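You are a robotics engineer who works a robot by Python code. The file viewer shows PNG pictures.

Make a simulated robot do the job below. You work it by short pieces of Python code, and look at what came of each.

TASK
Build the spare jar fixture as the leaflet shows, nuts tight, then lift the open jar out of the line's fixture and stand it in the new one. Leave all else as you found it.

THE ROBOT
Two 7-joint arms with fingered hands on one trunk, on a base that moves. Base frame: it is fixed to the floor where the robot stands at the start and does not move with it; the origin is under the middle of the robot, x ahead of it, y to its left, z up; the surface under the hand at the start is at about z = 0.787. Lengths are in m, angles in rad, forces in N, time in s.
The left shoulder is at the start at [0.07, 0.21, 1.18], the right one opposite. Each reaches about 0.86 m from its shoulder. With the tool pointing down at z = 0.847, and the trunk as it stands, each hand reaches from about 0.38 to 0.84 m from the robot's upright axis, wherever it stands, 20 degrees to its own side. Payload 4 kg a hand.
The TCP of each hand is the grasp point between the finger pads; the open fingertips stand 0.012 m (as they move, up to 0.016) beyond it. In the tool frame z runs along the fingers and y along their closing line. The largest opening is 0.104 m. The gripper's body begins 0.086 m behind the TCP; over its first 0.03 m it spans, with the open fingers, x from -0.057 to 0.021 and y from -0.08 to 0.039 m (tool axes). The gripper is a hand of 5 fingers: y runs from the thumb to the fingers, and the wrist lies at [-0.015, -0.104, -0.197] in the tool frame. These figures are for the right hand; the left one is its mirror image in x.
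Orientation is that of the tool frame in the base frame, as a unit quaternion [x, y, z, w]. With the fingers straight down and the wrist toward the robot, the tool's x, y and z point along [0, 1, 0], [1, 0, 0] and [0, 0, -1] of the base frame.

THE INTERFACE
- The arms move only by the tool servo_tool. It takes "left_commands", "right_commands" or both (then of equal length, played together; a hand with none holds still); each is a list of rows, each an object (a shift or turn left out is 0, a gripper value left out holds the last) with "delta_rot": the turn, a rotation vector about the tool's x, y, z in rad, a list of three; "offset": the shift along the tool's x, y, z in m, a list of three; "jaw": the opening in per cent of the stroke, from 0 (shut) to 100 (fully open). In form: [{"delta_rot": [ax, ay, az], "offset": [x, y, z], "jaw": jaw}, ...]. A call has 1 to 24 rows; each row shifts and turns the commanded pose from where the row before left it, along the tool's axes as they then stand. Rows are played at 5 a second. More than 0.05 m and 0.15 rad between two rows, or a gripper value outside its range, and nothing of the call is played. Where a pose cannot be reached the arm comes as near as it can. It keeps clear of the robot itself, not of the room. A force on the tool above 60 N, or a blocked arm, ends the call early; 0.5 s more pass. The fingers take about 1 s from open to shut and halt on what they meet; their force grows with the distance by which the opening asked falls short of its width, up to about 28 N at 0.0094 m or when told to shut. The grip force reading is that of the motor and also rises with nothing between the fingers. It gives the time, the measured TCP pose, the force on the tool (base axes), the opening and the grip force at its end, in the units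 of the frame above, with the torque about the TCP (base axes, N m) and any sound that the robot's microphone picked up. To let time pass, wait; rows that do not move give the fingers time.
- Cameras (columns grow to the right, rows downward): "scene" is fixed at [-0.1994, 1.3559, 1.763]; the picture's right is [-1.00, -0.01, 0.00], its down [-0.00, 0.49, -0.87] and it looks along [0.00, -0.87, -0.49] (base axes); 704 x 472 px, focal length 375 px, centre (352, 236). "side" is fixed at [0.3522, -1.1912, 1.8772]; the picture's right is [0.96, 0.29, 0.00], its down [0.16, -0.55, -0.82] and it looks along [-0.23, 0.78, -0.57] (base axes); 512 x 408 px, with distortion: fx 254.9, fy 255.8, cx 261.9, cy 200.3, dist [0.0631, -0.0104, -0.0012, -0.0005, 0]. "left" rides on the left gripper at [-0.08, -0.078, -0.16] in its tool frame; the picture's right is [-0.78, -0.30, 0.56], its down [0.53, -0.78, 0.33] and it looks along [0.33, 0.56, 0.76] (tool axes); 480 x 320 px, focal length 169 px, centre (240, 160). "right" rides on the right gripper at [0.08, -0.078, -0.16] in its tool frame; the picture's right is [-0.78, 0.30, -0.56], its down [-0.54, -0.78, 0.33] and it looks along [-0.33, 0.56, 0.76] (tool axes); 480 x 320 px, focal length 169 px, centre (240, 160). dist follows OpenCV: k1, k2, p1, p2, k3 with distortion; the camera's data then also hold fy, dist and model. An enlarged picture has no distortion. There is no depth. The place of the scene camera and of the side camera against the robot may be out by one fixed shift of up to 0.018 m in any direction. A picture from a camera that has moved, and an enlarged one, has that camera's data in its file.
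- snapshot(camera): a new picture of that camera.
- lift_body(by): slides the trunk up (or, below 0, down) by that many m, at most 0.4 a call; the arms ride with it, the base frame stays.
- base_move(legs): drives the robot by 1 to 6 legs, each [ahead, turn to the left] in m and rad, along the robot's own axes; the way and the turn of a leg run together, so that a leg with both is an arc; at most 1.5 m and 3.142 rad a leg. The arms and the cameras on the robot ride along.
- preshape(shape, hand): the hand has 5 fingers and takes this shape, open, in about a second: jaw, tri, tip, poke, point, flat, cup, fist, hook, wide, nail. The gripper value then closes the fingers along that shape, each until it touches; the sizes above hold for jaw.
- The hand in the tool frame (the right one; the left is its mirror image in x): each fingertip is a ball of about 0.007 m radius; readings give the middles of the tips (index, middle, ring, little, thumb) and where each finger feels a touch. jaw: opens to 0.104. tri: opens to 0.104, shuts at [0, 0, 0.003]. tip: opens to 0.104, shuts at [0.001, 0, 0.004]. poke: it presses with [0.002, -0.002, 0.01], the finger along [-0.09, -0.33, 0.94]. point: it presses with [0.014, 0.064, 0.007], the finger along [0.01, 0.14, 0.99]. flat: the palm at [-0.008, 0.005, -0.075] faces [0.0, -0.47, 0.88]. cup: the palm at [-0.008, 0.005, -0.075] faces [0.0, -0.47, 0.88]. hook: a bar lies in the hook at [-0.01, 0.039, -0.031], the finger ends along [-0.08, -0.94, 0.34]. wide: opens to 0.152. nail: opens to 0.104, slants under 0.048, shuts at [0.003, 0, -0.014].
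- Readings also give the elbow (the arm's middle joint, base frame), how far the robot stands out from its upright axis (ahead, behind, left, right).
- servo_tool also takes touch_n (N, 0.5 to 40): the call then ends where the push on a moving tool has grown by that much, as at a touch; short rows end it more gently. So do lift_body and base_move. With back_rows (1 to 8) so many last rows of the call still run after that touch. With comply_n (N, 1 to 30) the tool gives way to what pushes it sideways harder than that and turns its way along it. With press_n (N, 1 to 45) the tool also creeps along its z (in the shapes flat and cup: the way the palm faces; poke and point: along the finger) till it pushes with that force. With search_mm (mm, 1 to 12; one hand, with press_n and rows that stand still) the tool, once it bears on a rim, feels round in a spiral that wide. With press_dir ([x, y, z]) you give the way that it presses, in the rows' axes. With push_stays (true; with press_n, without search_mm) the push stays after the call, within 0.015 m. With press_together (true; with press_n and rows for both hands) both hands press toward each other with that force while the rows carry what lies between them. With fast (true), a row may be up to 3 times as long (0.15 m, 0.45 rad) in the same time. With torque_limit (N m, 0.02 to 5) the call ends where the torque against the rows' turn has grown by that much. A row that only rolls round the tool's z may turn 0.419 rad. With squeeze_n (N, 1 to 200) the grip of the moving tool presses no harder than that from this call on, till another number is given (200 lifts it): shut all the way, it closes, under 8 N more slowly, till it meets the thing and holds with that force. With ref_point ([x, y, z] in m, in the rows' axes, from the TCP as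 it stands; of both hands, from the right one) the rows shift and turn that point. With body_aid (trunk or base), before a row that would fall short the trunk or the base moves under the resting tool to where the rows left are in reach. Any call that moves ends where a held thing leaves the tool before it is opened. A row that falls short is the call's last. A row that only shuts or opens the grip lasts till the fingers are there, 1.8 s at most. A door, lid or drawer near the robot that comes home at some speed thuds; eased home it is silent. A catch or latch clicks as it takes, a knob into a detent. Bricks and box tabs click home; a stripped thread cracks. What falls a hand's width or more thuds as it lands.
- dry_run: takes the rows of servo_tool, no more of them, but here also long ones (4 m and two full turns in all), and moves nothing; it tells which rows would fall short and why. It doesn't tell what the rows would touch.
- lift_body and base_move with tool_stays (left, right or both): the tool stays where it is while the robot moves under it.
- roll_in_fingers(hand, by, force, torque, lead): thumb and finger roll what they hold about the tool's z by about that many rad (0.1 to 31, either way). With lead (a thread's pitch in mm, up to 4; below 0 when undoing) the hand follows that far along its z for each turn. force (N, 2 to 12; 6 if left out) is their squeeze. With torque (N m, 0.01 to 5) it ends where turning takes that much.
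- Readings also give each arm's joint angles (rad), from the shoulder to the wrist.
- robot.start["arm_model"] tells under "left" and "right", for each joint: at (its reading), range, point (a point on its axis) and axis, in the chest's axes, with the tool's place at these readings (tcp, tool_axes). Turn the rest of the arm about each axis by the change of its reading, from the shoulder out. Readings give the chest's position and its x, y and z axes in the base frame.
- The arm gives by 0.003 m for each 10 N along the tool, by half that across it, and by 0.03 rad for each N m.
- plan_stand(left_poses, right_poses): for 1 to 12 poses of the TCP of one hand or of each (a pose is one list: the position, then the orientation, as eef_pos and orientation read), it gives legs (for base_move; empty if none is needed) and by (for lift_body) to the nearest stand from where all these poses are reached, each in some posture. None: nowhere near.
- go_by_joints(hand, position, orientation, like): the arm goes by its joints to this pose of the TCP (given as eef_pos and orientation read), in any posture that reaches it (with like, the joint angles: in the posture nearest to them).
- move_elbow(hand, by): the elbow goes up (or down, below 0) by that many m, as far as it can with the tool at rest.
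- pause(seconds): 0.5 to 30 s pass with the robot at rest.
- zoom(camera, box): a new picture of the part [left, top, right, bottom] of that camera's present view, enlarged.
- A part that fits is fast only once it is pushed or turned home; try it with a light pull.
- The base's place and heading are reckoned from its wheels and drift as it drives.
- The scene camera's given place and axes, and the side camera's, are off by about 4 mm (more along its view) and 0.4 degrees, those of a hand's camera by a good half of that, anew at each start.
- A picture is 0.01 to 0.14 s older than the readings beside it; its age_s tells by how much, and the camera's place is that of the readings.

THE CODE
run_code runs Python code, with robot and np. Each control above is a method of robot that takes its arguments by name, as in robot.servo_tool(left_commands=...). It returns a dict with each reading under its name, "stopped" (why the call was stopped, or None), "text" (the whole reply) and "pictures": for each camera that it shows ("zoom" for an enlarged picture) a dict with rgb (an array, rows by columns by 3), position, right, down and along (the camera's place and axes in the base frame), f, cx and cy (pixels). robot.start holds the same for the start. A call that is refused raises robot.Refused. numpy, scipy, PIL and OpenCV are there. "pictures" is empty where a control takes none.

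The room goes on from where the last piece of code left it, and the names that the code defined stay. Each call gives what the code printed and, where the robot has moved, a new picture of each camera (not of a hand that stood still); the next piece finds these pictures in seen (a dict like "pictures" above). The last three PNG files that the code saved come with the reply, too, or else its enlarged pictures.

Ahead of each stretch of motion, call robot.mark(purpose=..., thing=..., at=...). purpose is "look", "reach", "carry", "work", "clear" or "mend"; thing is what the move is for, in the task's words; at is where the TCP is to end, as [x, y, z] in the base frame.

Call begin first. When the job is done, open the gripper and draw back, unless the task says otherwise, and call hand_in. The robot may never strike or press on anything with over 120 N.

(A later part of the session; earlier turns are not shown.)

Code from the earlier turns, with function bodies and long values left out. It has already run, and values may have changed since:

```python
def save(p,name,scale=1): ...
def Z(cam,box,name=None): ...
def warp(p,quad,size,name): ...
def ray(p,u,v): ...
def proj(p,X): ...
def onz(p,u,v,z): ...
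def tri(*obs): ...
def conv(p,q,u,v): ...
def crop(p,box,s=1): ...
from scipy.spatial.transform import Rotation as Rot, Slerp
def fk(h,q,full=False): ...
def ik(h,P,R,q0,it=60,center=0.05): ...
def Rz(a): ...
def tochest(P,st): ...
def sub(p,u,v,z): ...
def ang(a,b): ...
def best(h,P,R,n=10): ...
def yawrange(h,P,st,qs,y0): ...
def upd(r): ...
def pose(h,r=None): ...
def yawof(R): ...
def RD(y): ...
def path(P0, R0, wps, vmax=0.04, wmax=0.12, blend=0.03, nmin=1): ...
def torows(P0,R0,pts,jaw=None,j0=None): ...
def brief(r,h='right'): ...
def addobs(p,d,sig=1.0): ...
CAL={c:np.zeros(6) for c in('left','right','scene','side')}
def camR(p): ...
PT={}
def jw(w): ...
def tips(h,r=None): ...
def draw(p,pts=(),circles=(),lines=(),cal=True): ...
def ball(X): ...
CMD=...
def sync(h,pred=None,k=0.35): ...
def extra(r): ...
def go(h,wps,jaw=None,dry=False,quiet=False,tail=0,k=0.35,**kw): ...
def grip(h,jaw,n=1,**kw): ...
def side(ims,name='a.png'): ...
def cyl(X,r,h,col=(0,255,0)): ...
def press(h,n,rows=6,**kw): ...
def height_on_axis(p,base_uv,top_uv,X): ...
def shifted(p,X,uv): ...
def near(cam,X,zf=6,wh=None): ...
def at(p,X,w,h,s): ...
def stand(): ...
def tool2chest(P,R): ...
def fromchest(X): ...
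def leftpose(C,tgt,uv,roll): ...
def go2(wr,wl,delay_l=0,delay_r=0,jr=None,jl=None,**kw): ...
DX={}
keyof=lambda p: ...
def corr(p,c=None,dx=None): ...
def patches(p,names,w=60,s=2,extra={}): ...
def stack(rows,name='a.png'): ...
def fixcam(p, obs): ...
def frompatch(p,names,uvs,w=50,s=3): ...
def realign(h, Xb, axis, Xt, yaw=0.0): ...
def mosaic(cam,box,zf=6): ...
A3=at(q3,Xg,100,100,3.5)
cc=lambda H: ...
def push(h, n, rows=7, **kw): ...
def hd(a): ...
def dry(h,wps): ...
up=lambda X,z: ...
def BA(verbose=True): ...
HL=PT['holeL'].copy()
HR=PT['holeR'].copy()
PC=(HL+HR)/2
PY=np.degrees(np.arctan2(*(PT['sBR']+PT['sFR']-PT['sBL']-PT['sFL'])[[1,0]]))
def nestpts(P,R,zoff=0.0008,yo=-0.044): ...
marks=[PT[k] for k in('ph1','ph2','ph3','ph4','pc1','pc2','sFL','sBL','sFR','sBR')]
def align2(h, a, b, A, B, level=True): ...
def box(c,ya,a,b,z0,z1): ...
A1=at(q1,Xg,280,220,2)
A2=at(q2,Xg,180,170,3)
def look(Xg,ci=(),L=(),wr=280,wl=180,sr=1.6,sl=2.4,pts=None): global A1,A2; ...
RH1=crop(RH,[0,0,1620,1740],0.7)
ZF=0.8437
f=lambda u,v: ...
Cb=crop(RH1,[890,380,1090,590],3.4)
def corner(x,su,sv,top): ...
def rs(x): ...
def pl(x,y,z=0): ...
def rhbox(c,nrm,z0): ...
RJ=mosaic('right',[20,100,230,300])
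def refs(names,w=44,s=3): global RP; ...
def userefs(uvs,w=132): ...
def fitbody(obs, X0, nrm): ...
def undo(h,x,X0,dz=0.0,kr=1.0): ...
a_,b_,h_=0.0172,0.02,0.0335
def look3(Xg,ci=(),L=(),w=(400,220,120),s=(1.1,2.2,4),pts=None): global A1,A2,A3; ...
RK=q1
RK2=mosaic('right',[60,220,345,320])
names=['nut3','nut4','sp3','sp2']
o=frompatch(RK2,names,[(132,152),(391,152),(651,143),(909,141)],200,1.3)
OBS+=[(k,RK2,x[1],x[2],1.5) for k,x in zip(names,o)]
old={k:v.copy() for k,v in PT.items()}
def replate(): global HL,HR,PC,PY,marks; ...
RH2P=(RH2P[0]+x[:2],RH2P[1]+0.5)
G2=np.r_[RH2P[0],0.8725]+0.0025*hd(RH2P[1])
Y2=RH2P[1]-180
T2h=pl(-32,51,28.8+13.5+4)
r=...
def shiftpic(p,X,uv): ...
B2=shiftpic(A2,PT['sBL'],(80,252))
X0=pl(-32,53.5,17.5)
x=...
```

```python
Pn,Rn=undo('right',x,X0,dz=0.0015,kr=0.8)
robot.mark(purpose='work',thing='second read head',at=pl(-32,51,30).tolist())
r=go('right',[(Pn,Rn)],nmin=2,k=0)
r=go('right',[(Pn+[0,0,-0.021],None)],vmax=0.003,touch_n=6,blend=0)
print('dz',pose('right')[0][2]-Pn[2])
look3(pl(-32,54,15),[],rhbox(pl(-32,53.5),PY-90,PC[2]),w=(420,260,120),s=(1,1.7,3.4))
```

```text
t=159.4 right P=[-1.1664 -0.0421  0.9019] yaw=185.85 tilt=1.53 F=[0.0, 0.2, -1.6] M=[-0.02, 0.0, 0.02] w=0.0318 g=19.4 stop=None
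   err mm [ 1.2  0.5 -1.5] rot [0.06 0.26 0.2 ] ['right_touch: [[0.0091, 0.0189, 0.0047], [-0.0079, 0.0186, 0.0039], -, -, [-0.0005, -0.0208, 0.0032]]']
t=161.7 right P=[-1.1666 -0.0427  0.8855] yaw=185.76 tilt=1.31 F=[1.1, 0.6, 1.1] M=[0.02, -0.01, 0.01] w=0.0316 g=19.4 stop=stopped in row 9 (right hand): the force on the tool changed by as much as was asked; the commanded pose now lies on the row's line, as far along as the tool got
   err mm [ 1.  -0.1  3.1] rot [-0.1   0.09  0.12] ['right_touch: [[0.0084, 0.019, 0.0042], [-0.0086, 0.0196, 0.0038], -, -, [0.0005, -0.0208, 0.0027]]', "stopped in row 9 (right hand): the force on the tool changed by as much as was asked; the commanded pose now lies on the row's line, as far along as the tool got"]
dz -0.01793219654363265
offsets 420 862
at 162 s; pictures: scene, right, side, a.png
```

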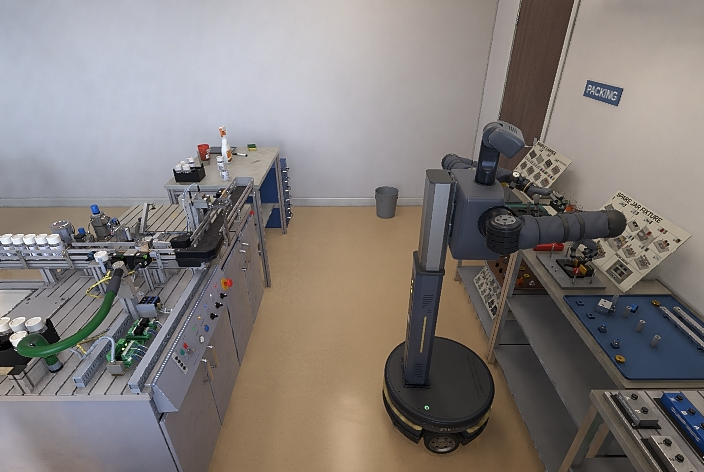

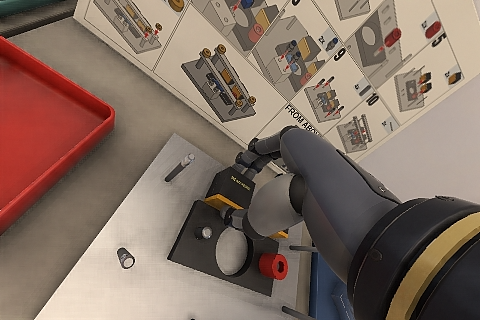

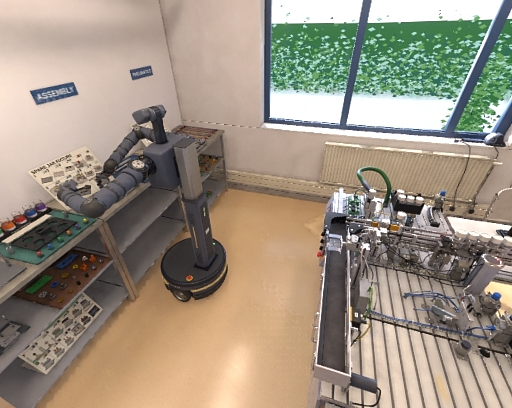

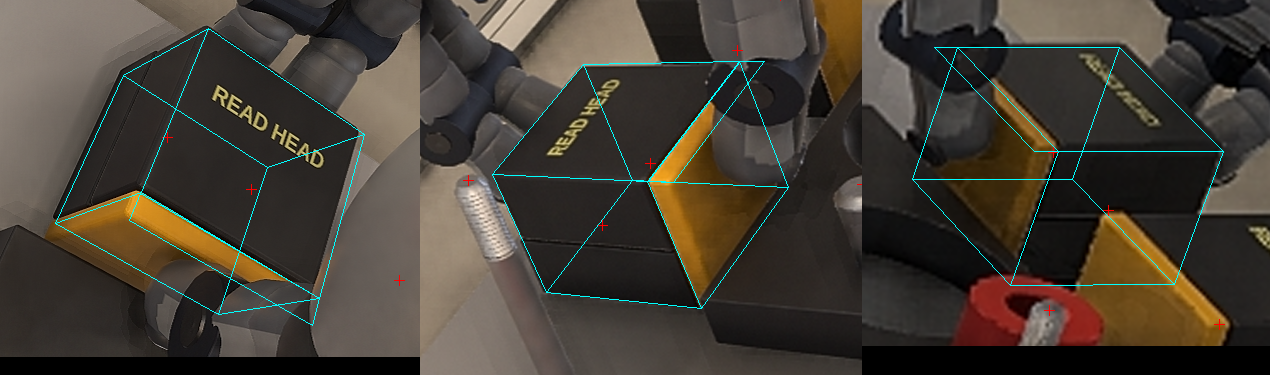

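```python
CMD['right']=(up(Pn,0.8855),Rn); Prel=Pn.copy()
cm=(PT['cylh1']+PT['cylh2'])/2; CY=np.degrees(np.arctan2(*(PT['cylh2']-PT['cylh1'])[[1,0]]))+90; print(CY,np.degrees(np.arctan2(*(PT['cylpin']-cm)[[1,0]])),np.linalg.norm((PT['cylpin']-cm)[:2]))
CC=cm+0.004*hd(CY); G3=up(CC,0.8725); Y3=CY-90; T3=pl(0,-66,28.8)
r=dry('right',[(up(Prel,0.96),None),([-1.15,0.12,0.96],RD(125)),(up(G3,0.94),RD(Y3)),(G3,None),(up(G3,0.97),None),(up(T3,0.97),RD(PY)),(T3,None)])
```

```text
141.47027517435072 140.8584848008675 0.03138353879930785
every row is in reach
right fingertips at the last pose, as now bent (base frame): [[-1.062, 0.023, 0.88], [-1.045, 0.025, 0.88], [-1.025, -0.002, 0.95], [-1.013, -0.001, 0.955], [-1.049, -0.025, 0.881]]
at 162 s; pictures: scene, side
```

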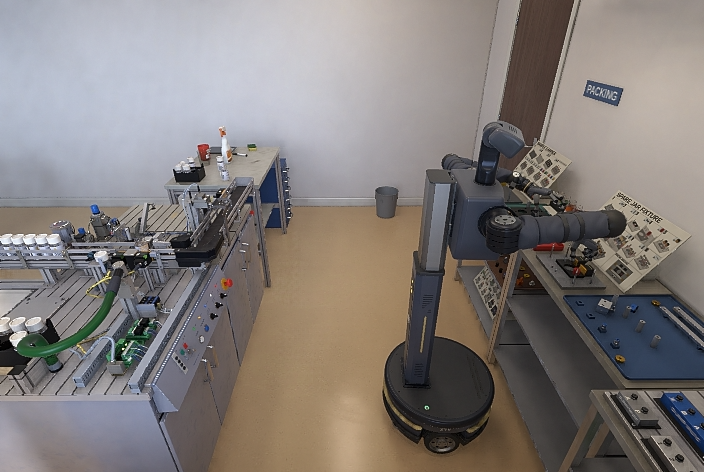

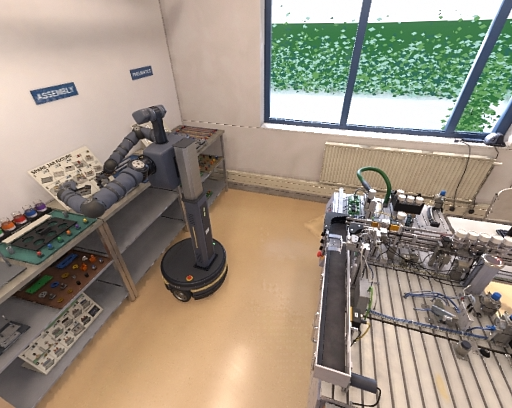

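```python
robot.mark(purpose='clear',thing='second read head',at=up(Prel,0.96).tolist())
r=go('right',[(up(Prel,0.886),None)],jaw=jw(0.048),tail=1,quiet=True,k=0)
robot.mark(purpose='reach',thing='clamp cylinder',at=G3.tolist())
r=go('right',[(up(Prel,0.96),None),([-1.15,0.12,0.96],RD(125)),(up(G3,0.94),RD(Y3)),(up(G3,0.9),None)],jaw=jw(0.059),blend=0.02,k=0.4,wmax=0.14)
print(r['right_joint angles'],r['right_elbow'])
def cylmodel(c,hdg,z0):
    c=np.r_[c[:2],0]; u,v=hd(hdg),hd(hdg+90)
    return [(up(c-0.004*u+s*0.014*v,z0+0.034),0.0045) for s in(1,-1)]+[(up(c+0.0273*u,z0+0.037),0.002)],box(c,hdg,0.036,0.048,z0,z0+0.034)
q1=near('right',G3,6,(110,90)); ci,L=cylmodel(CC,CY,ZF)
draw(q1,[PT['sp2']],ci,L).save('a.png')
```

```text
t=168.1 right P=[-1.1396  0.2406  0.9024] yaw=51.93 tilt=0.49 F=[-0.3, 0.5, 0.3] M=[0.03, -0.01, -0.03] w=0.0592 g=0.1 stop=None
   err mm [ 1.7 -0.2  2.4] rot [0.44 0.21 0.46] []
[1.742, 0.337, -2.096, 1.41, -1.253, 1.791, 0.106] [-1.0263, 0.3786, 1.2213]
at 168 s; pictures: scene, right, side, a.png
```

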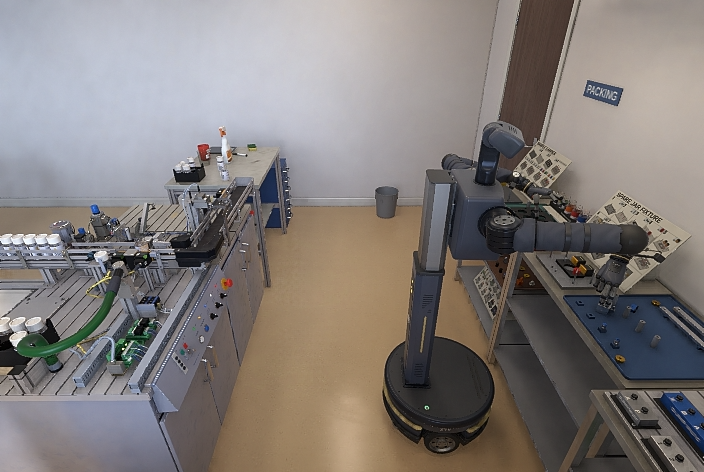

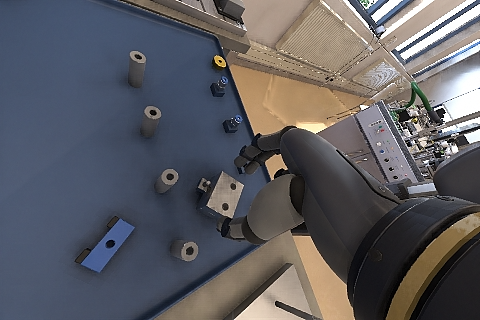

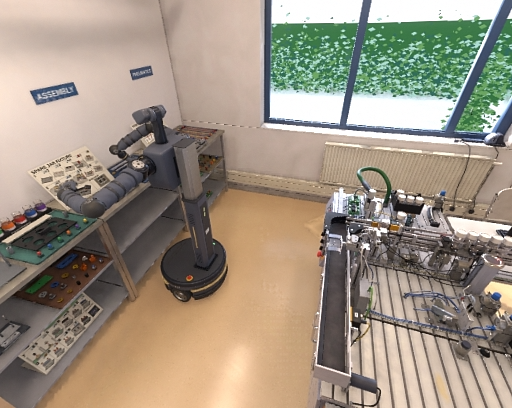

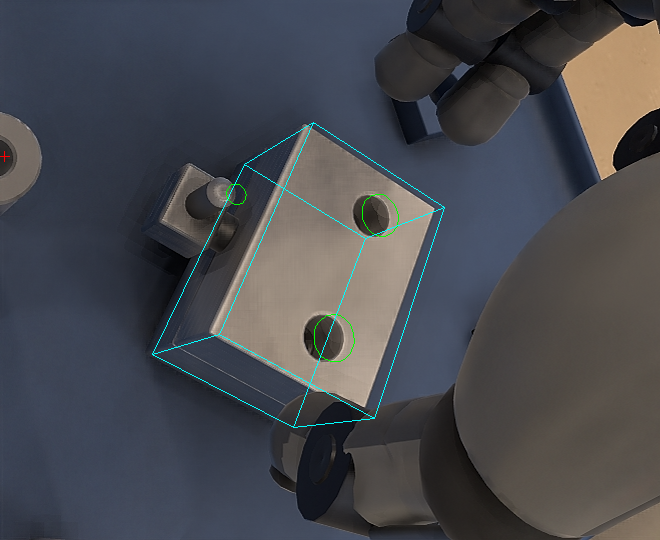

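```python
RL=mosaic('right',[60,40,260,290]); namesL=['cylh1','cylh2','cylpin','sp1','sp2','sp3','sp4','jaw','fit1','fit2','nutF']
ims=patches(RL,namesL,80,1.75); side(ims,'b.png')
namesJ=['jaw','sp1','sp2','nutB','rail1a']; ims2=patches(RJ,namesJ,80,1.75); stack([ims,ims2],'b.png')
```

```text
at 168 s; pictures: b.png
```

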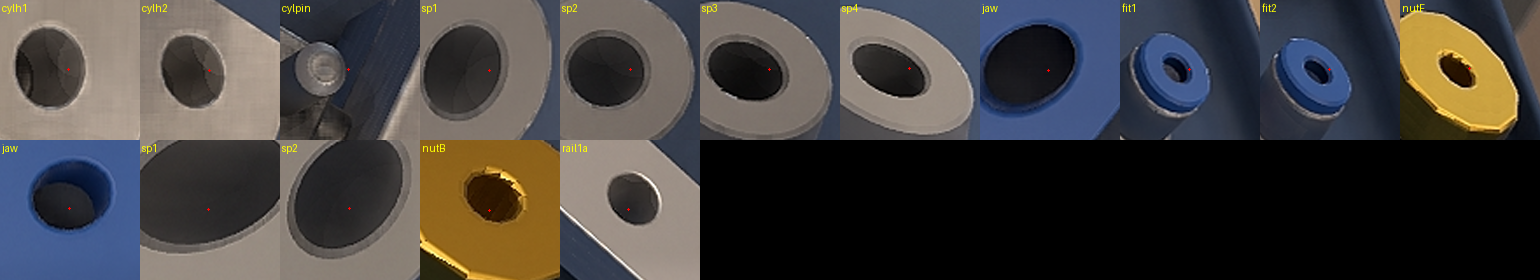

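```python
o=frompatch(RL,namesL,[(50,68),(193,71),(323,70),(464,72),(607,70),(745,71),(889,70),(1031,65),(1175,70),(1316,71),(1458,68)],80,1.75)
OBS+=[(k,RL,x[1],x[2],1.2) for k,x in zip(namesL,o)]
o=frompatch(RJ,namesJ,[(72,195),None,(352,194),(495,197),(635,198)],80,1.75)
OBS+=[(k,RJ,x[1],x[2],1.5) for k,x in zip(['jaw','sp2','nutB','rail1a'],o)]
old={k:v.copy() for k,v in PT.items()}
s=BA(False); print(np.round(CAL['right']*1000,1),np.round(DX[keyof(RL)]*1000,1),np.round(DX[keyof(RJ)]*1000,1))
print('; '.join(f'{k} {PT[k]}' for k in namesL+['holeL','holeR'])); replate()
cm=(PT['cylh1']+PT['cylh2'])/2; CY=141.1; CC=cm+0.004*hd(CY); G3=up(CC+0.001*hd(CY),0.8722); Y3=CY-90
P,R=CMD['right']; cR=corr(RL); 
CR_R=np.array([[-0.7755,-0.5356,-0.3344],[0.2968,-0.7766,0.5557],[-0.5574,0.3317,0.7612]]); CR_t=np.array([0.08,-0.078,-0.16])
def truetool(p):
    q=corr(p); c=CAL['right']; Rc=camR(q)@Rot.from_rotvec(c[3:]).as_matrix().T; t=q['position']-Rc@c[:3]; Rt=Rc@CR_R.T; return t-Rt@CR_t,Rt
Pt,Rt=truetool(RL); print('vision TCP',Pt,'cmd',P,'reading',pose('right')[0],yawof(Rt),yawof(R))
```

```text
[-0.3  1.5  3.8 -0.8 -1.9 -3.3] [ 0.8 -0.2  1.3 -0.3 -0.8 -0.5] [ 0.4  0.5 -0.9  1.1 -2.3  0.6]
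cylh1 [-1.1472  0.2275  0.8777]; cylh2 [-1.1297  0.2494  0.8778]; cylpin [-1.1632  0.2584  0.8802]; sp1 [-1.1985  0.1977  0.8875]; sp2 [-1.2056  0.2688  0.8874]; sp3 [-1.2128  0.3397  0.8872]; sp4 [-1.2201  0.4106  0.8872]; jaw [-1.2554  0.2218  0.8561]; fit1 [-1.0886  0.3523  0.8762]; fit2 [-1.0958  0.4233  0.8764]; nutF [-1.079   0.4852  0.858 ]; holeL [-1.113  -0.0524  0.8555]; holeR [-1.1223  0.0393  0.8557]
[-1.1176 -0.0065  0.8556] 95.78888625289659
vision TCP [-1.1414  0.2418  0.9005] cmd [-1.1406  0.2407  0.901 ] reading [-1.1396  0.2406  0.9024] 51.89220367035861 51.65557081654609
at 168 s; pictures: none, as the robot has not moved
```

```python
CMD['right']=(np.array([-1.1413,0.2413,0.9003]),RD(51.7))
r=go('right',[(up(G3,0.895),RD(Y3)),(G3,None)],vmax=0.01,k=0.0,quiet=True,blend=0.004)
r=grip('right',0,squeeze_n=22)
T3h=pl(0.5,-65,28.5+13.5+4)
robot.mark(purpose='carry',thing='clamp cylinder',at=pl(0,-65,28.5).tolist())
r=go('right',[(up(G3,0.93),None),([-1.08,0.17,0.975],RD(70)),(up(T3h,0.965)+[0.003,0.02,0],RD(PY)),(T3h,None)],blend=0.02,k=0.0)
print(r['right_joint angles'],r['right_elbow'])
ci,L=cylmodel(pl(0,-66),PY+90,PC[2]+0.0175)
look3(pl(0,-60,30),ci,L,w=(440,300,140),s=(1.25,1.8,3.6))
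refs(['dowL','sBR','cFR','sFR','cBR'])
```

```text
t=171.0 right P=[-1.1427  0.2403  0.8721] yaw=50.85 tilt=0.41 F=[-0.4, -0.5, -0.1] M=[-0.03, 0.05, -0.01] w=0.0398 g=21.7 stop=None
    [0.0097, 0.0281, 0.0045] [-0.0008, -0.0285, 0.0029] ['left_mean force: [0.06, 0.11, -0.11]', 'right_mean force: [0.08, 0.31, 0.07]', 'right_touch: [[0.0089, 0.0242, 0.0042], [-0.0084, 0.0231, 0.0035], -, -, [0.0005, -0.0252, 0.0032]]']
t=173.9 right P=[-1.053   0.002   0.8995] yaw=95.73 tilt=0.16 F=[-0.5, 0.9, -2.3] M=[0.02, 0.04, -0.02] w=0.0392 g=22.0 stop=None
   err mm [ 0.   1.5 -2.1] rot [ 0.11  0.12 -0.06] ['right_touch: [[0.0092, 0.0227, 0.0046], [-0.0081, 0.0231, 0.003], -, -, [-0.0002, -0.0247, 0.0028]]']
[1.538, -0.202, -1.792, 1.382, -1.595, 1.998, -0.045] [-1.0242, 0.2012, 1.1683]
offsets 550 1090
at 174 s; pictures: scene, right, side, a.png, b.png
```

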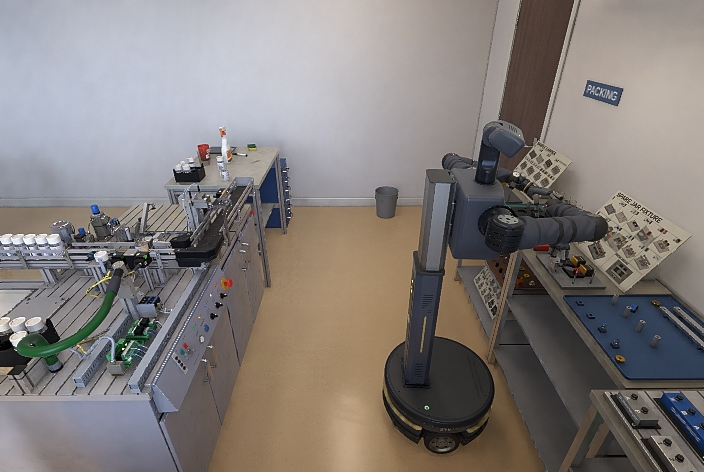

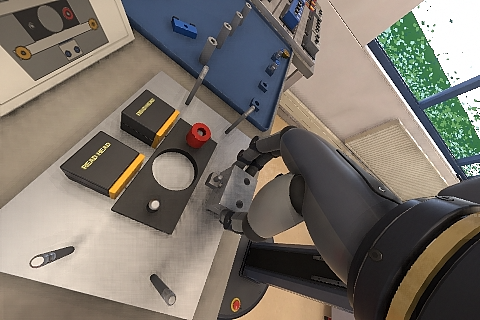

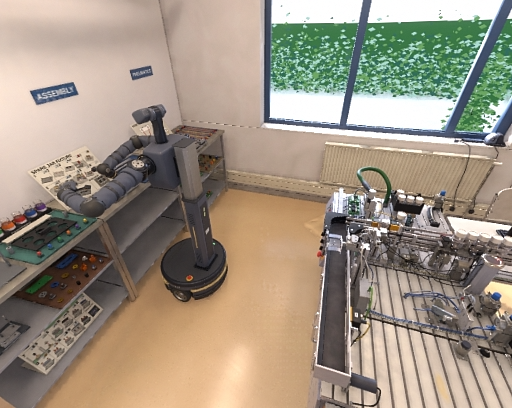

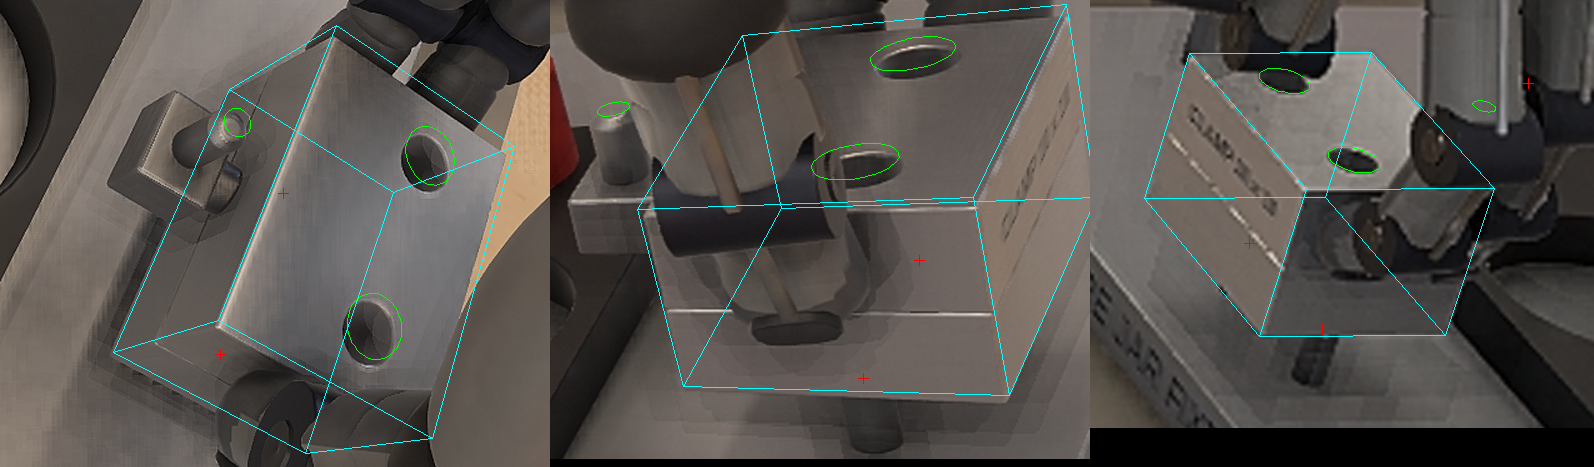

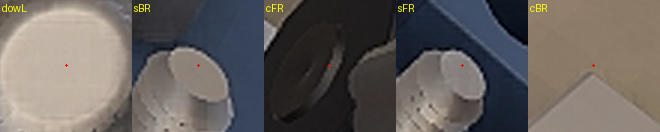

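```python
userefs([(67,66),(197,74),None,(464,76),(592,72)])
print(proj(corr(A2),pl(-15,-66.1,0)),proj(corr(A3),pl(15,-66.1,0)))
X0=pl(0,-66.1,17.5)
x=fitbody([(A1,425,163,(-.004,-.014,.034)),(A1,368,331,(-.004,.014,.034)),(A1,335,37,(.018,-.024,.034)),(A1,217,328,(.018,.024,.034)),(A1,113,358,(.018,.024,0)),
(A2,366,62,(-.004,-.014,.034)),(A2,308,169,(-.004,.014,.034)),(A2,426,208,(-.018,.024,.034)),(A2,458,403,(-.018,.024,0)),(A2,134,394,(.018,.024,0)),
(A3,194,83,(-.004,.014,.034)),(A3,267,162,(-.004,-.014,.034)),(A3,217,191,(-.018,-.024,.034)),(A3,170,337,(-.018,-.024,0)),(A3,101,55,(-.018,.024,.034))],X0,PY+90)
Pn,Rn=undo('right',x,X0,dz=0,kr=0.6)
robot.mark(purpose='work',thing='clamp cylinder',at=pl(0,-65,28.5).tolist())
r=go('right',[(Pn+[0,0,-0.001],Rn),(Pn+[0,0,-0.022],None)],vmax=0.003,touch_n=6,blend=0)
print('dz',pose('right')[0][2]-Pn[2],r['right_joint angles'])
ci,L=cylmodel(pl(0,-66),PY+90,PC[2])
look3(pl(0,-60,15),ci,L,w=(440,300,140),s=(0.9,1.5,3))
```

```text
fix right [-0.2 -0.1  0.4  0.6 -0.3  0.6] rms 0.67
[326.6151 443.7803] [215.787  384.1501]
off mm (plate x,y,z) [-0.6 -0.  -1. ] rot [-0.14  0.4  -0.14] res [ 1.   0.2  2.   1.9 -1.1 -2.5 -1.3 -0.6 -3.1 -0.   0.1 -0.2  0.   0.3  0.3 -0.9  1.1  0.9 -0.  -0.9 -0.5  0.1 -1.   0.2 -0.8  0.2 -0.6  0.3 -0.8  0.2]
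t=176.1 right P=[-1.0536  0.0012  0.8854] yaw=95.73 tilt=0.16 F=[0.4, 0.0, -1.0] M=[0.02, 0.0, 0.05] w=0.0389 g=21.8 stop=stopped in row 9 (right hand): the force on the tool changed by as much as was asked; the commanded pose now lies on the row's line, as far along as the tool got
   err mm [-0.4  0.2  5.8] rot [ 0.03  0.36 -0.14] ['right_touch: [[0.0087, 0.0232, 0.0037], [-0.0085, 0.0235, 0.0024], -, -, [0.0018, -0.0255, 0.0028]]', "stopped in row 9 (right hand): the force on the tool changed by as much as was asked; the commanded pose now lies on the row's line, as far along as the tool got"]
dz -0.01618855793930185 [1.496, -0.202, -1.787, 1.37, -1.639, 2.004, -0.049]
offsets 396 846
at 176 s; pictures: scene, right, side, a.png
```

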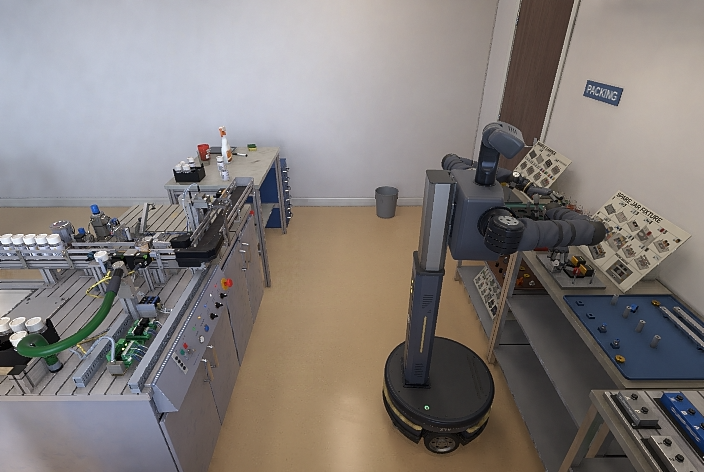

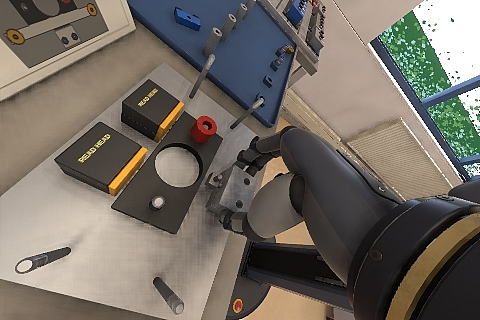

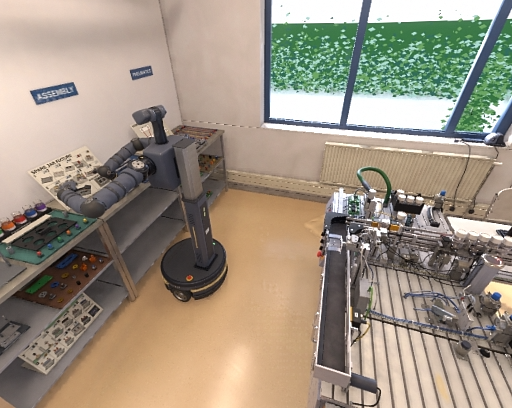

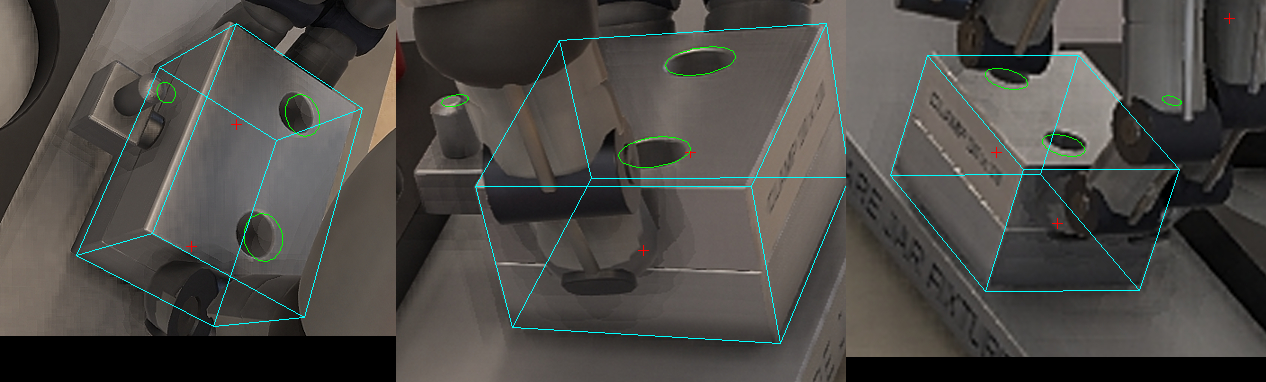

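```python
CMD['right']=(up(Pn,0.8850),Rn); Prel=Pn.copy()
robot.mark(purpose='clear',thing='clamp cylinder',at=up(Prel,0.945).tolist())
r=go('right',[(up(Prel,0.8855),None)],jaw=jw(0.058),tail=1,quiet=True,k=0)
r=go('right',[(up(Prel,0.945),None)],k=0.2)
look3(pl(0,-50,25),ci,L,w=(300,260,120),s=(1.7,2,4))
Ja=at(RL,PT['jaw'],420,400,1.3); Jb=at(RJ,PT['jaw'],300,300,1.7); side([Ja,Jb],'b.png')
```

```text
t=179.0 right P=[-1.0531  0.0013  0.9449] yaw=95.73 tilt=0.41 F=[-0.7, 0.0, 0.6] M=[-0.01, 0.01, 0.02] w=0.0581 g=0.0 stop=None
   err mm [ 0.1  0.3 -0.1] rot [ 0.25  0.49 -0.14] []
offsets 510 1030
at 179 s; pictures: scene, right, side, a.png, b.png
```

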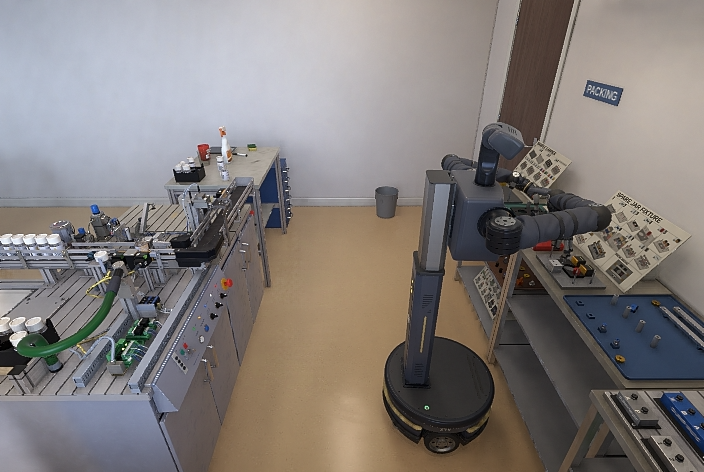

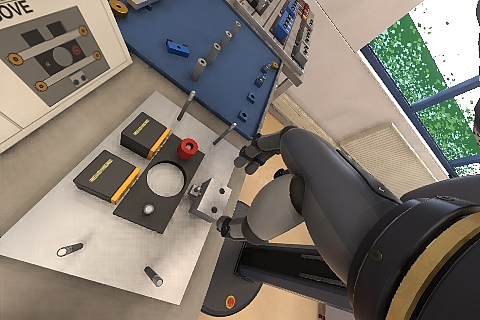

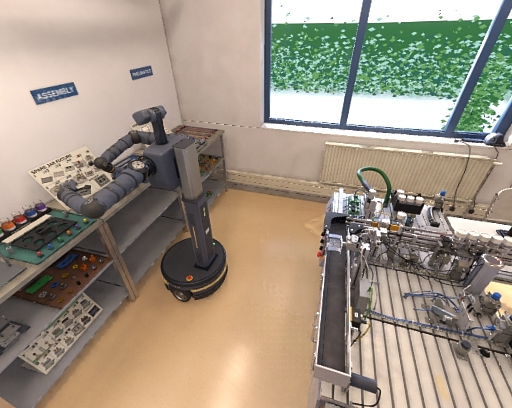

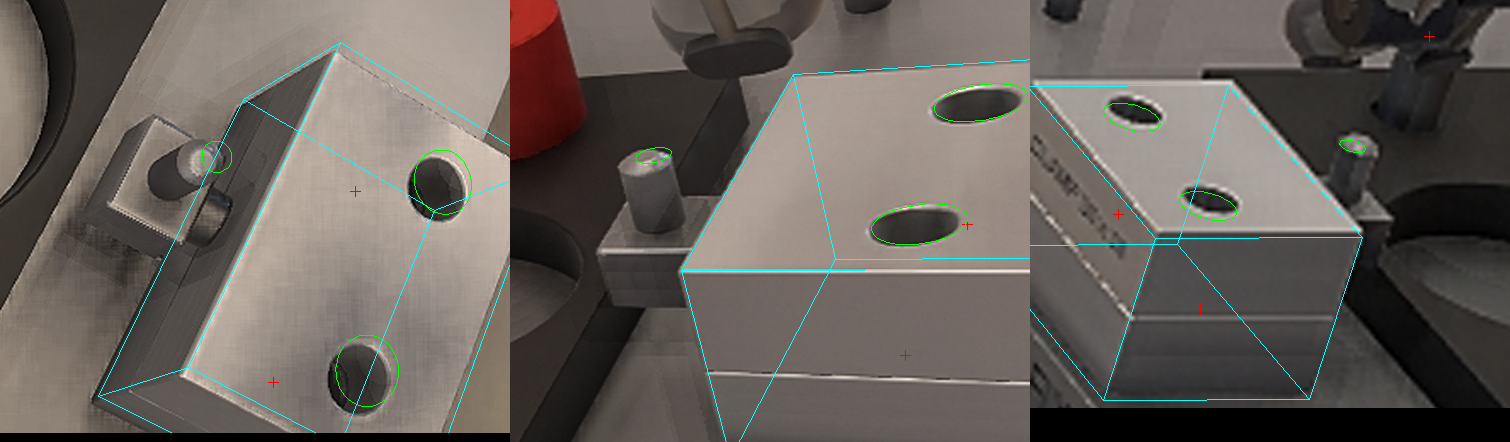

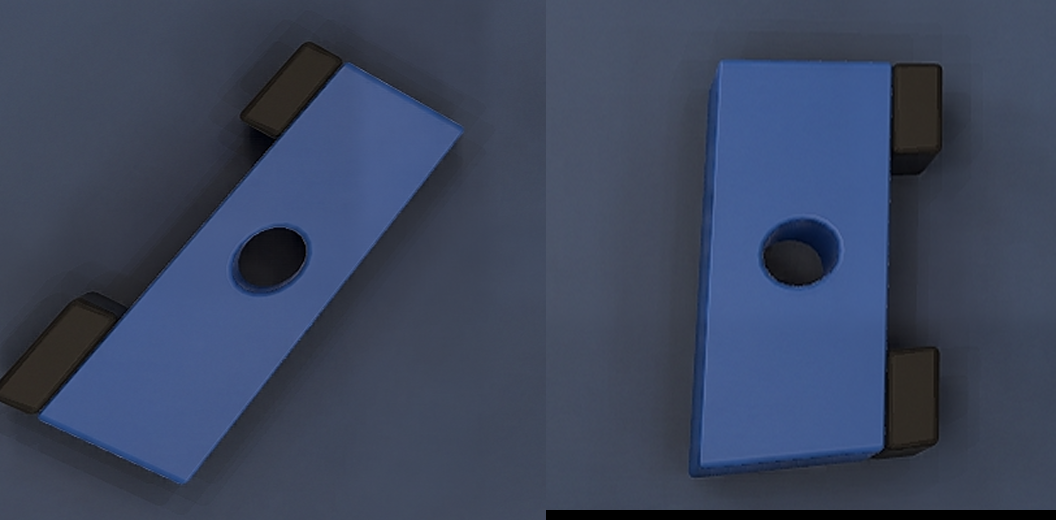

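```python
def toplate(X): d=np.array(X)-PC; return np.round([d@hd(PY)*1000,d@hd(PY+90)*1000,d[2]*1000],1)
pa,ea=tri((corr(A2),466.5,105.5),(corr(A3),104.5,110.5)) if False else (None,None)
pR,e1=tri((corr(A2),468.5,105.5),(corr(A3),181.5,202.5)); pL,e2=tri((corr(A2),405.5,226.5),(corr(A3),105.5,111.5)); print(toplate(pR),toplate(pL),e1,e2)
fixcam(A1,[(pl(14,-70,34),438,189),(pl(-14,-70,34),360,378),(pl(24,-48,34),335,50),(pl(-24,-48,34),181,376)])
pin,e=tri((corr(A1),204.5,159.5),(corr(A2),137.5,156.5),(corr(A3),327.5,139.5)); print('pin',toplate(pin),e)
cl,e=tri((corr(A1),108.5,205.5),(corr(A2),88.5,251.5)); print('clevis corner',toplate(cl),e)
zj=PT['jaw'][2]
for C_,cs in((Ja,[(344,62),(464,128),(187,485),(37,417)]),(Jb,[(345,62),(174,60),(154,466),(339,449)])):
    X=np.array([onz(corr(C_),u+.5,v+.5,zj) for u,v in cs]); print(X.mean(0),ang(X[1],X[2]),ang(X[0],X[3]),ang(X[1],X[0]),ang(X[2],X[3]))
print(PT['jaw'],onz(corr(Ja),306,41,zj)-PT['jaw'])
```

```text
[ 13.4 -69.6  34.3] [-14.8 -69.5  34.6] [0.0003896900514724523, 0.0003896900514717624] [0.0004312339172872866, 0.0004312339172872131]
fix right [ 0.1  0.9  0.3  1.1 -0.3  0.6] rms 0.28
pin [ -0.5 -37.8  37.7] [0.0004684267916246518, 0.0005473355868012585, 0.0004086056981089242]
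clevis corner [ -7.  -32.   24.9] [0.00010557889705009104, 0.00010557889705039188]
[-1.2556  0.2218  0.8561] (np.float64(-133.78649581692702), np.float64(0.039631560561197016)) (np.float64(-134.0307530491979), np.float64(0.039515761030447294)) (np.float64(136.20209638441025), np.float64(0.015766885010411735)) (np.float64(135.78457487915242), np.float64(0.015935790096492135))
[-1.2556  0.2217  0.8561] (np.float64(45.71995022227935), np.float64(0.03957267891927022)) (np.float64(45.841486896281516), np.float64(0.03976173766970294)) (np.float64(135.906268434918), np.float64(0.015711663069165122)) (np.float64(135.21984784898075), np.float64(0.01579652486230481))
[-1.2554  0.2218  0.8561] [0.0044 0.0232 0.    ]
at 179 s; pictures: none, as the robot has not moved
```

```python
JC=np.array([-1.2556,0.2218,0.8561]); JY=45.9; G4=up(JC+0.001*hd(JY+90),0.8575); T4=pl(-0.4,-37,25+13.8)
P=CMD['right'][0]
r=dry('right',[([-1.15,0.17,0.96],RD(70)),(up(G4,0.93),RD(JY)),(G4,None),(up(G4,0.95),None),([-1.15,0.15,0.965],RD(70)),(up(T4,0.96),RD(PY)),(T4,None)])
```

```text
every row is in reach
right fingertips at the last pose, as now bent (base frame): [[-1.094, 0.032, 0.89], [-1.076, 0.033, 0.89], [-1.055, -0.008, 0.95], [-1.043, -0.009, 0.956], [-1.077, -0.04, 0.891]]
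at 179 s; pictures: scene, side
```

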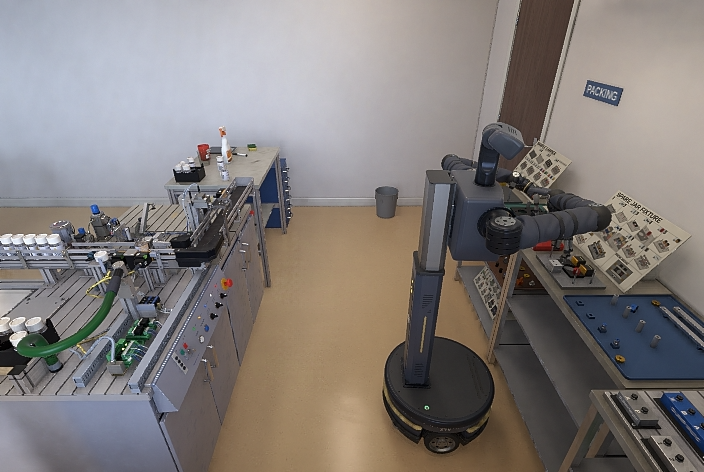

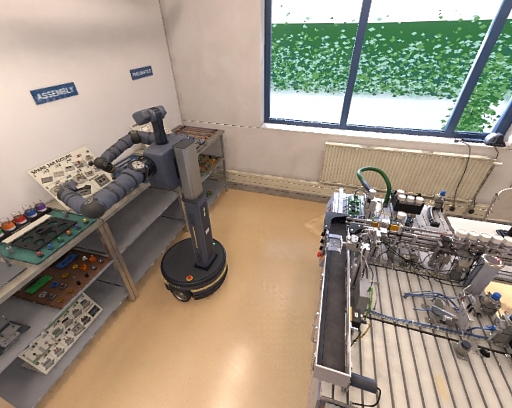

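```python
robot.mark(purpose='reach',thing='blue jaw',at=G4.tolist())
r=upd(robot.preshape(shape='tip',hand='right'))
r=go('right',[([-1.12,0.15,0.96],RD(72)),(up(G4,0.94)+[0.01,0.0,0],RD(JY)),(up(G4,0.895),None)],jaw=jw(0.052),blend=0.02,k=0.2)
print(r['right_joint angles'],r['right_fingertips'])
def jawmodel(c,hdg,z0):
    c=np.r_[c[:2],0]; return [(up(c,z0+0.012),0.0037)],box(c,hdg,0.016,0.04,z0,z0+0.012)
q1=near('right',G4,6,(110,90)); ci,L=jawmodel(JC,JY+90,ZF); T=tips('right')
q3=near('scene',G4+[0,0,0.05],4)
side([draw(q1,[PT['sp2'],PT['sp1']],ci,L),crop(q3,[100,0,600,472],1.1)])
```

```text
t=183.0 right P=[-1.2573  0.2219  0.8947] yaw=45.95 tilt=0.36 F=[0.5, -0.7, 0.2] M=[-0.01, -0.03, 0.02] w=0.0516 g=0.1 stop=None
   err mm [-1.  -0.6 -0.3] rot [ 0.36 -0.02  0.05] []
[1.518, -0.072, -2.098, 0.358, -1.332, 1.95, -0.387] [[-0.0002, 0.0329, 0.0035], [-0.0091, -0.0044, -0.0476], [-0.0251, -0.0068, -0.0549], [-0.0355, -0.0084, -0.0617], [-0.0003, -0.0339, 0.0028]]
at 183 s; pictures: scene, right, side, a.png
```

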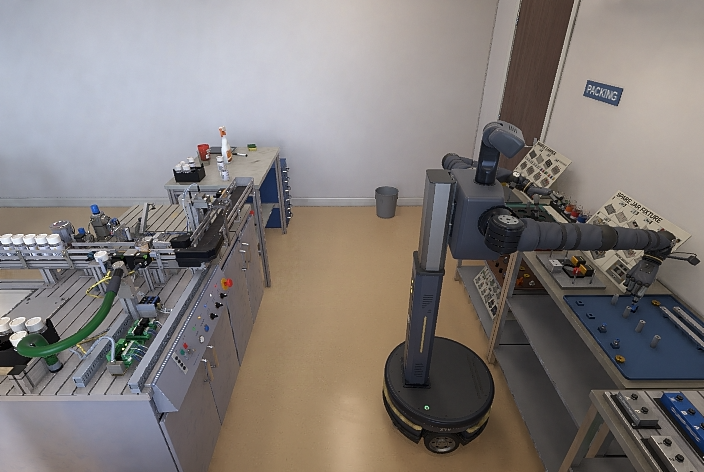

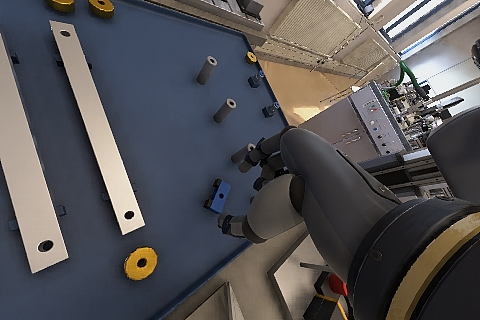

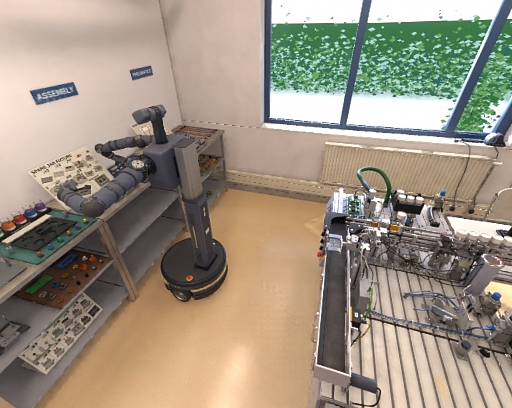

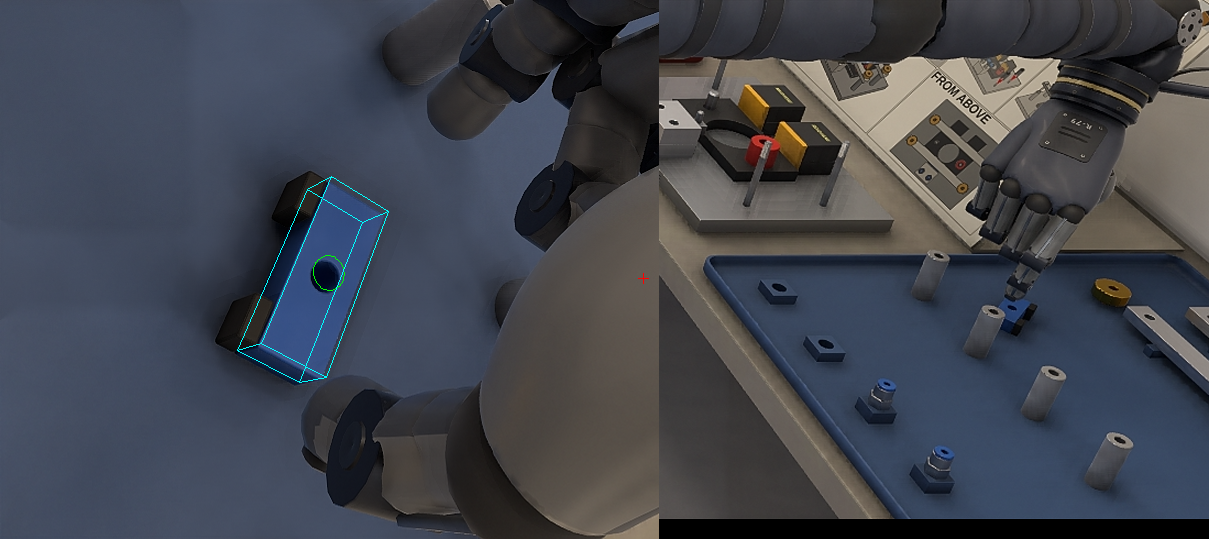

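```python
RM=mosaic('right',[0,0,260,300])
P,R=CMD['right']; Xg=P+R@np.array([-0.035,0.015,-0.035])
q2=near('left',Xg); q3=near('scene',Xg); q4=near('side',Xg)
sp=PT['sp1']+(P-G4); ci2=cyl(sp,0.009,-0.02)
B2=at(q2,Xg,200,200,3); B3=at(q3,Xg,160,160,3.75)
side([draw(B2,tips('right'),ci2),draw(B3,tips('right'),ci2)]); print(R.T@(sp-P))
```

```text
[-0.0587  0.0225 -0.0301]
at 183 s; pictures: a.png
```

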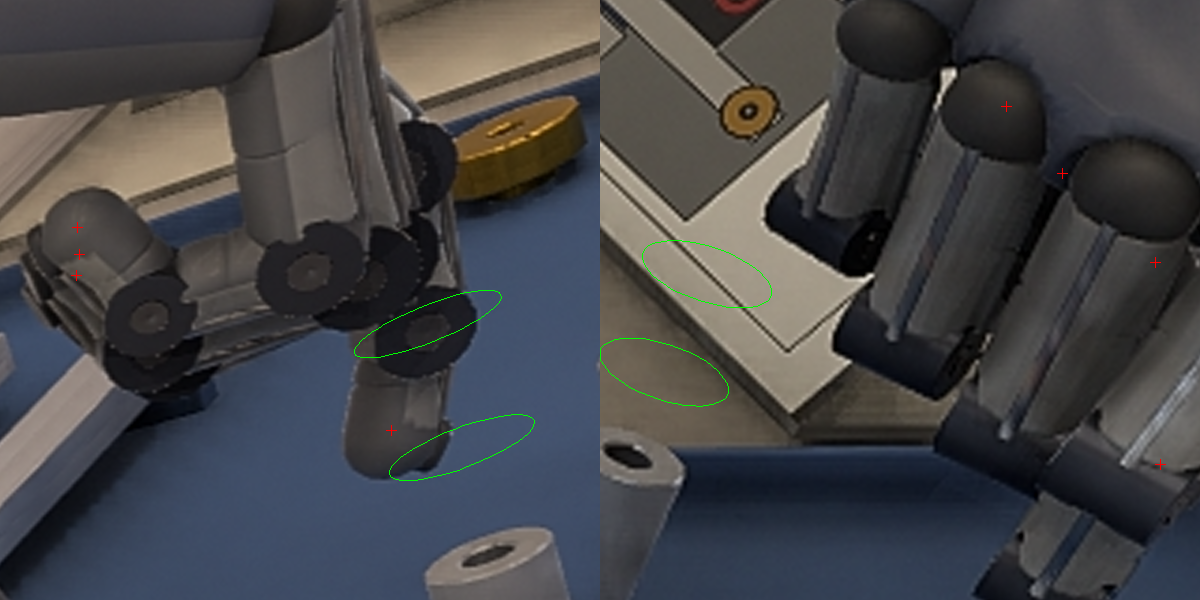

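```python
r=go('right',[(up(G4,0.8568),RD(JY))],vmax=0.01,k=0.0)
r=grip('right',0,squeeze_n=12)
robot.mark(purpose='carry',thing='blue jaw',at=T4.tolist())
T4h=pl(0,-37,37.7+4+13.3)
r=go('right',[(up(G4,0.93),None),([-1.15,0.16,0.96],RD(70)),(up(T4h,0.96)+[0,0.015,0],RD(PY)),(T4h,None)],blend=0.02,k=0.0)
ci,L=jawmodel(pl(-0.4,-38),PY+90,PC[2]+0.0417); ci+=[(pin,0.0018,(255,0,0)),(pl(14,-70,34),0.0045,(255,0,0)),(pl(-14,-70,34),0.0045,(255,0,0))]
look3(pl(0,-42,42),ci,L,w=(360,240,110),s=(1.5,2.2,4.5))
```

```text
t=184.7 right P=[-1.2546  0.2221  0.8567] yaw=45.95 tilt=0.32 F=[-0.4, -0.8, 0.6] M=[-0.04, 0.06, -0.02] w=0.0516 g=0.0 stop=None
   err mm [ 1.7 -0.4 -0.1] rot [0.3  0.13 0.05] []
t=186.6 right P=[-1.2546  0.222   0.8567] yaw=45.95 tilt=0.32 F=[1.1, -0.2, 0.3] M=[0.0, 0.01, -0.01] w=0.0365 g=12.6 stop=None
    [0.001, 0.0251, 0.0044] [-0.0001, -0.0249, 0.0028] ['left_mean force: [-0.18, 0.03, -0.09]', 'right_mean force: [0.2, 0.02, -0.04]', 'right_touch: [[0.0002, 0.0212, 0.0041], -, -, -, [0.0003, -0.0192, 0.0034]]']
t=189.5 right P=[-1.0784 -0.0026  0.9096] yaw=95.84 tilt=0.26 F=[0.2, 0.4, -0.2] M=[0.03, 0.0, 0.0] w=0.0356 g=12.6 stop=None
   err mm [ 2.4  0.2 -1. ] rot [0.1  0.23 0.06] ['right_touch: [[0.0005, 0.0209, 0.0036], -, -, -, [0.0002, -0.0199, 0.0025]]']
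offsets 540 1068
at 189 s; pictures: scene, right, side, a.png
```

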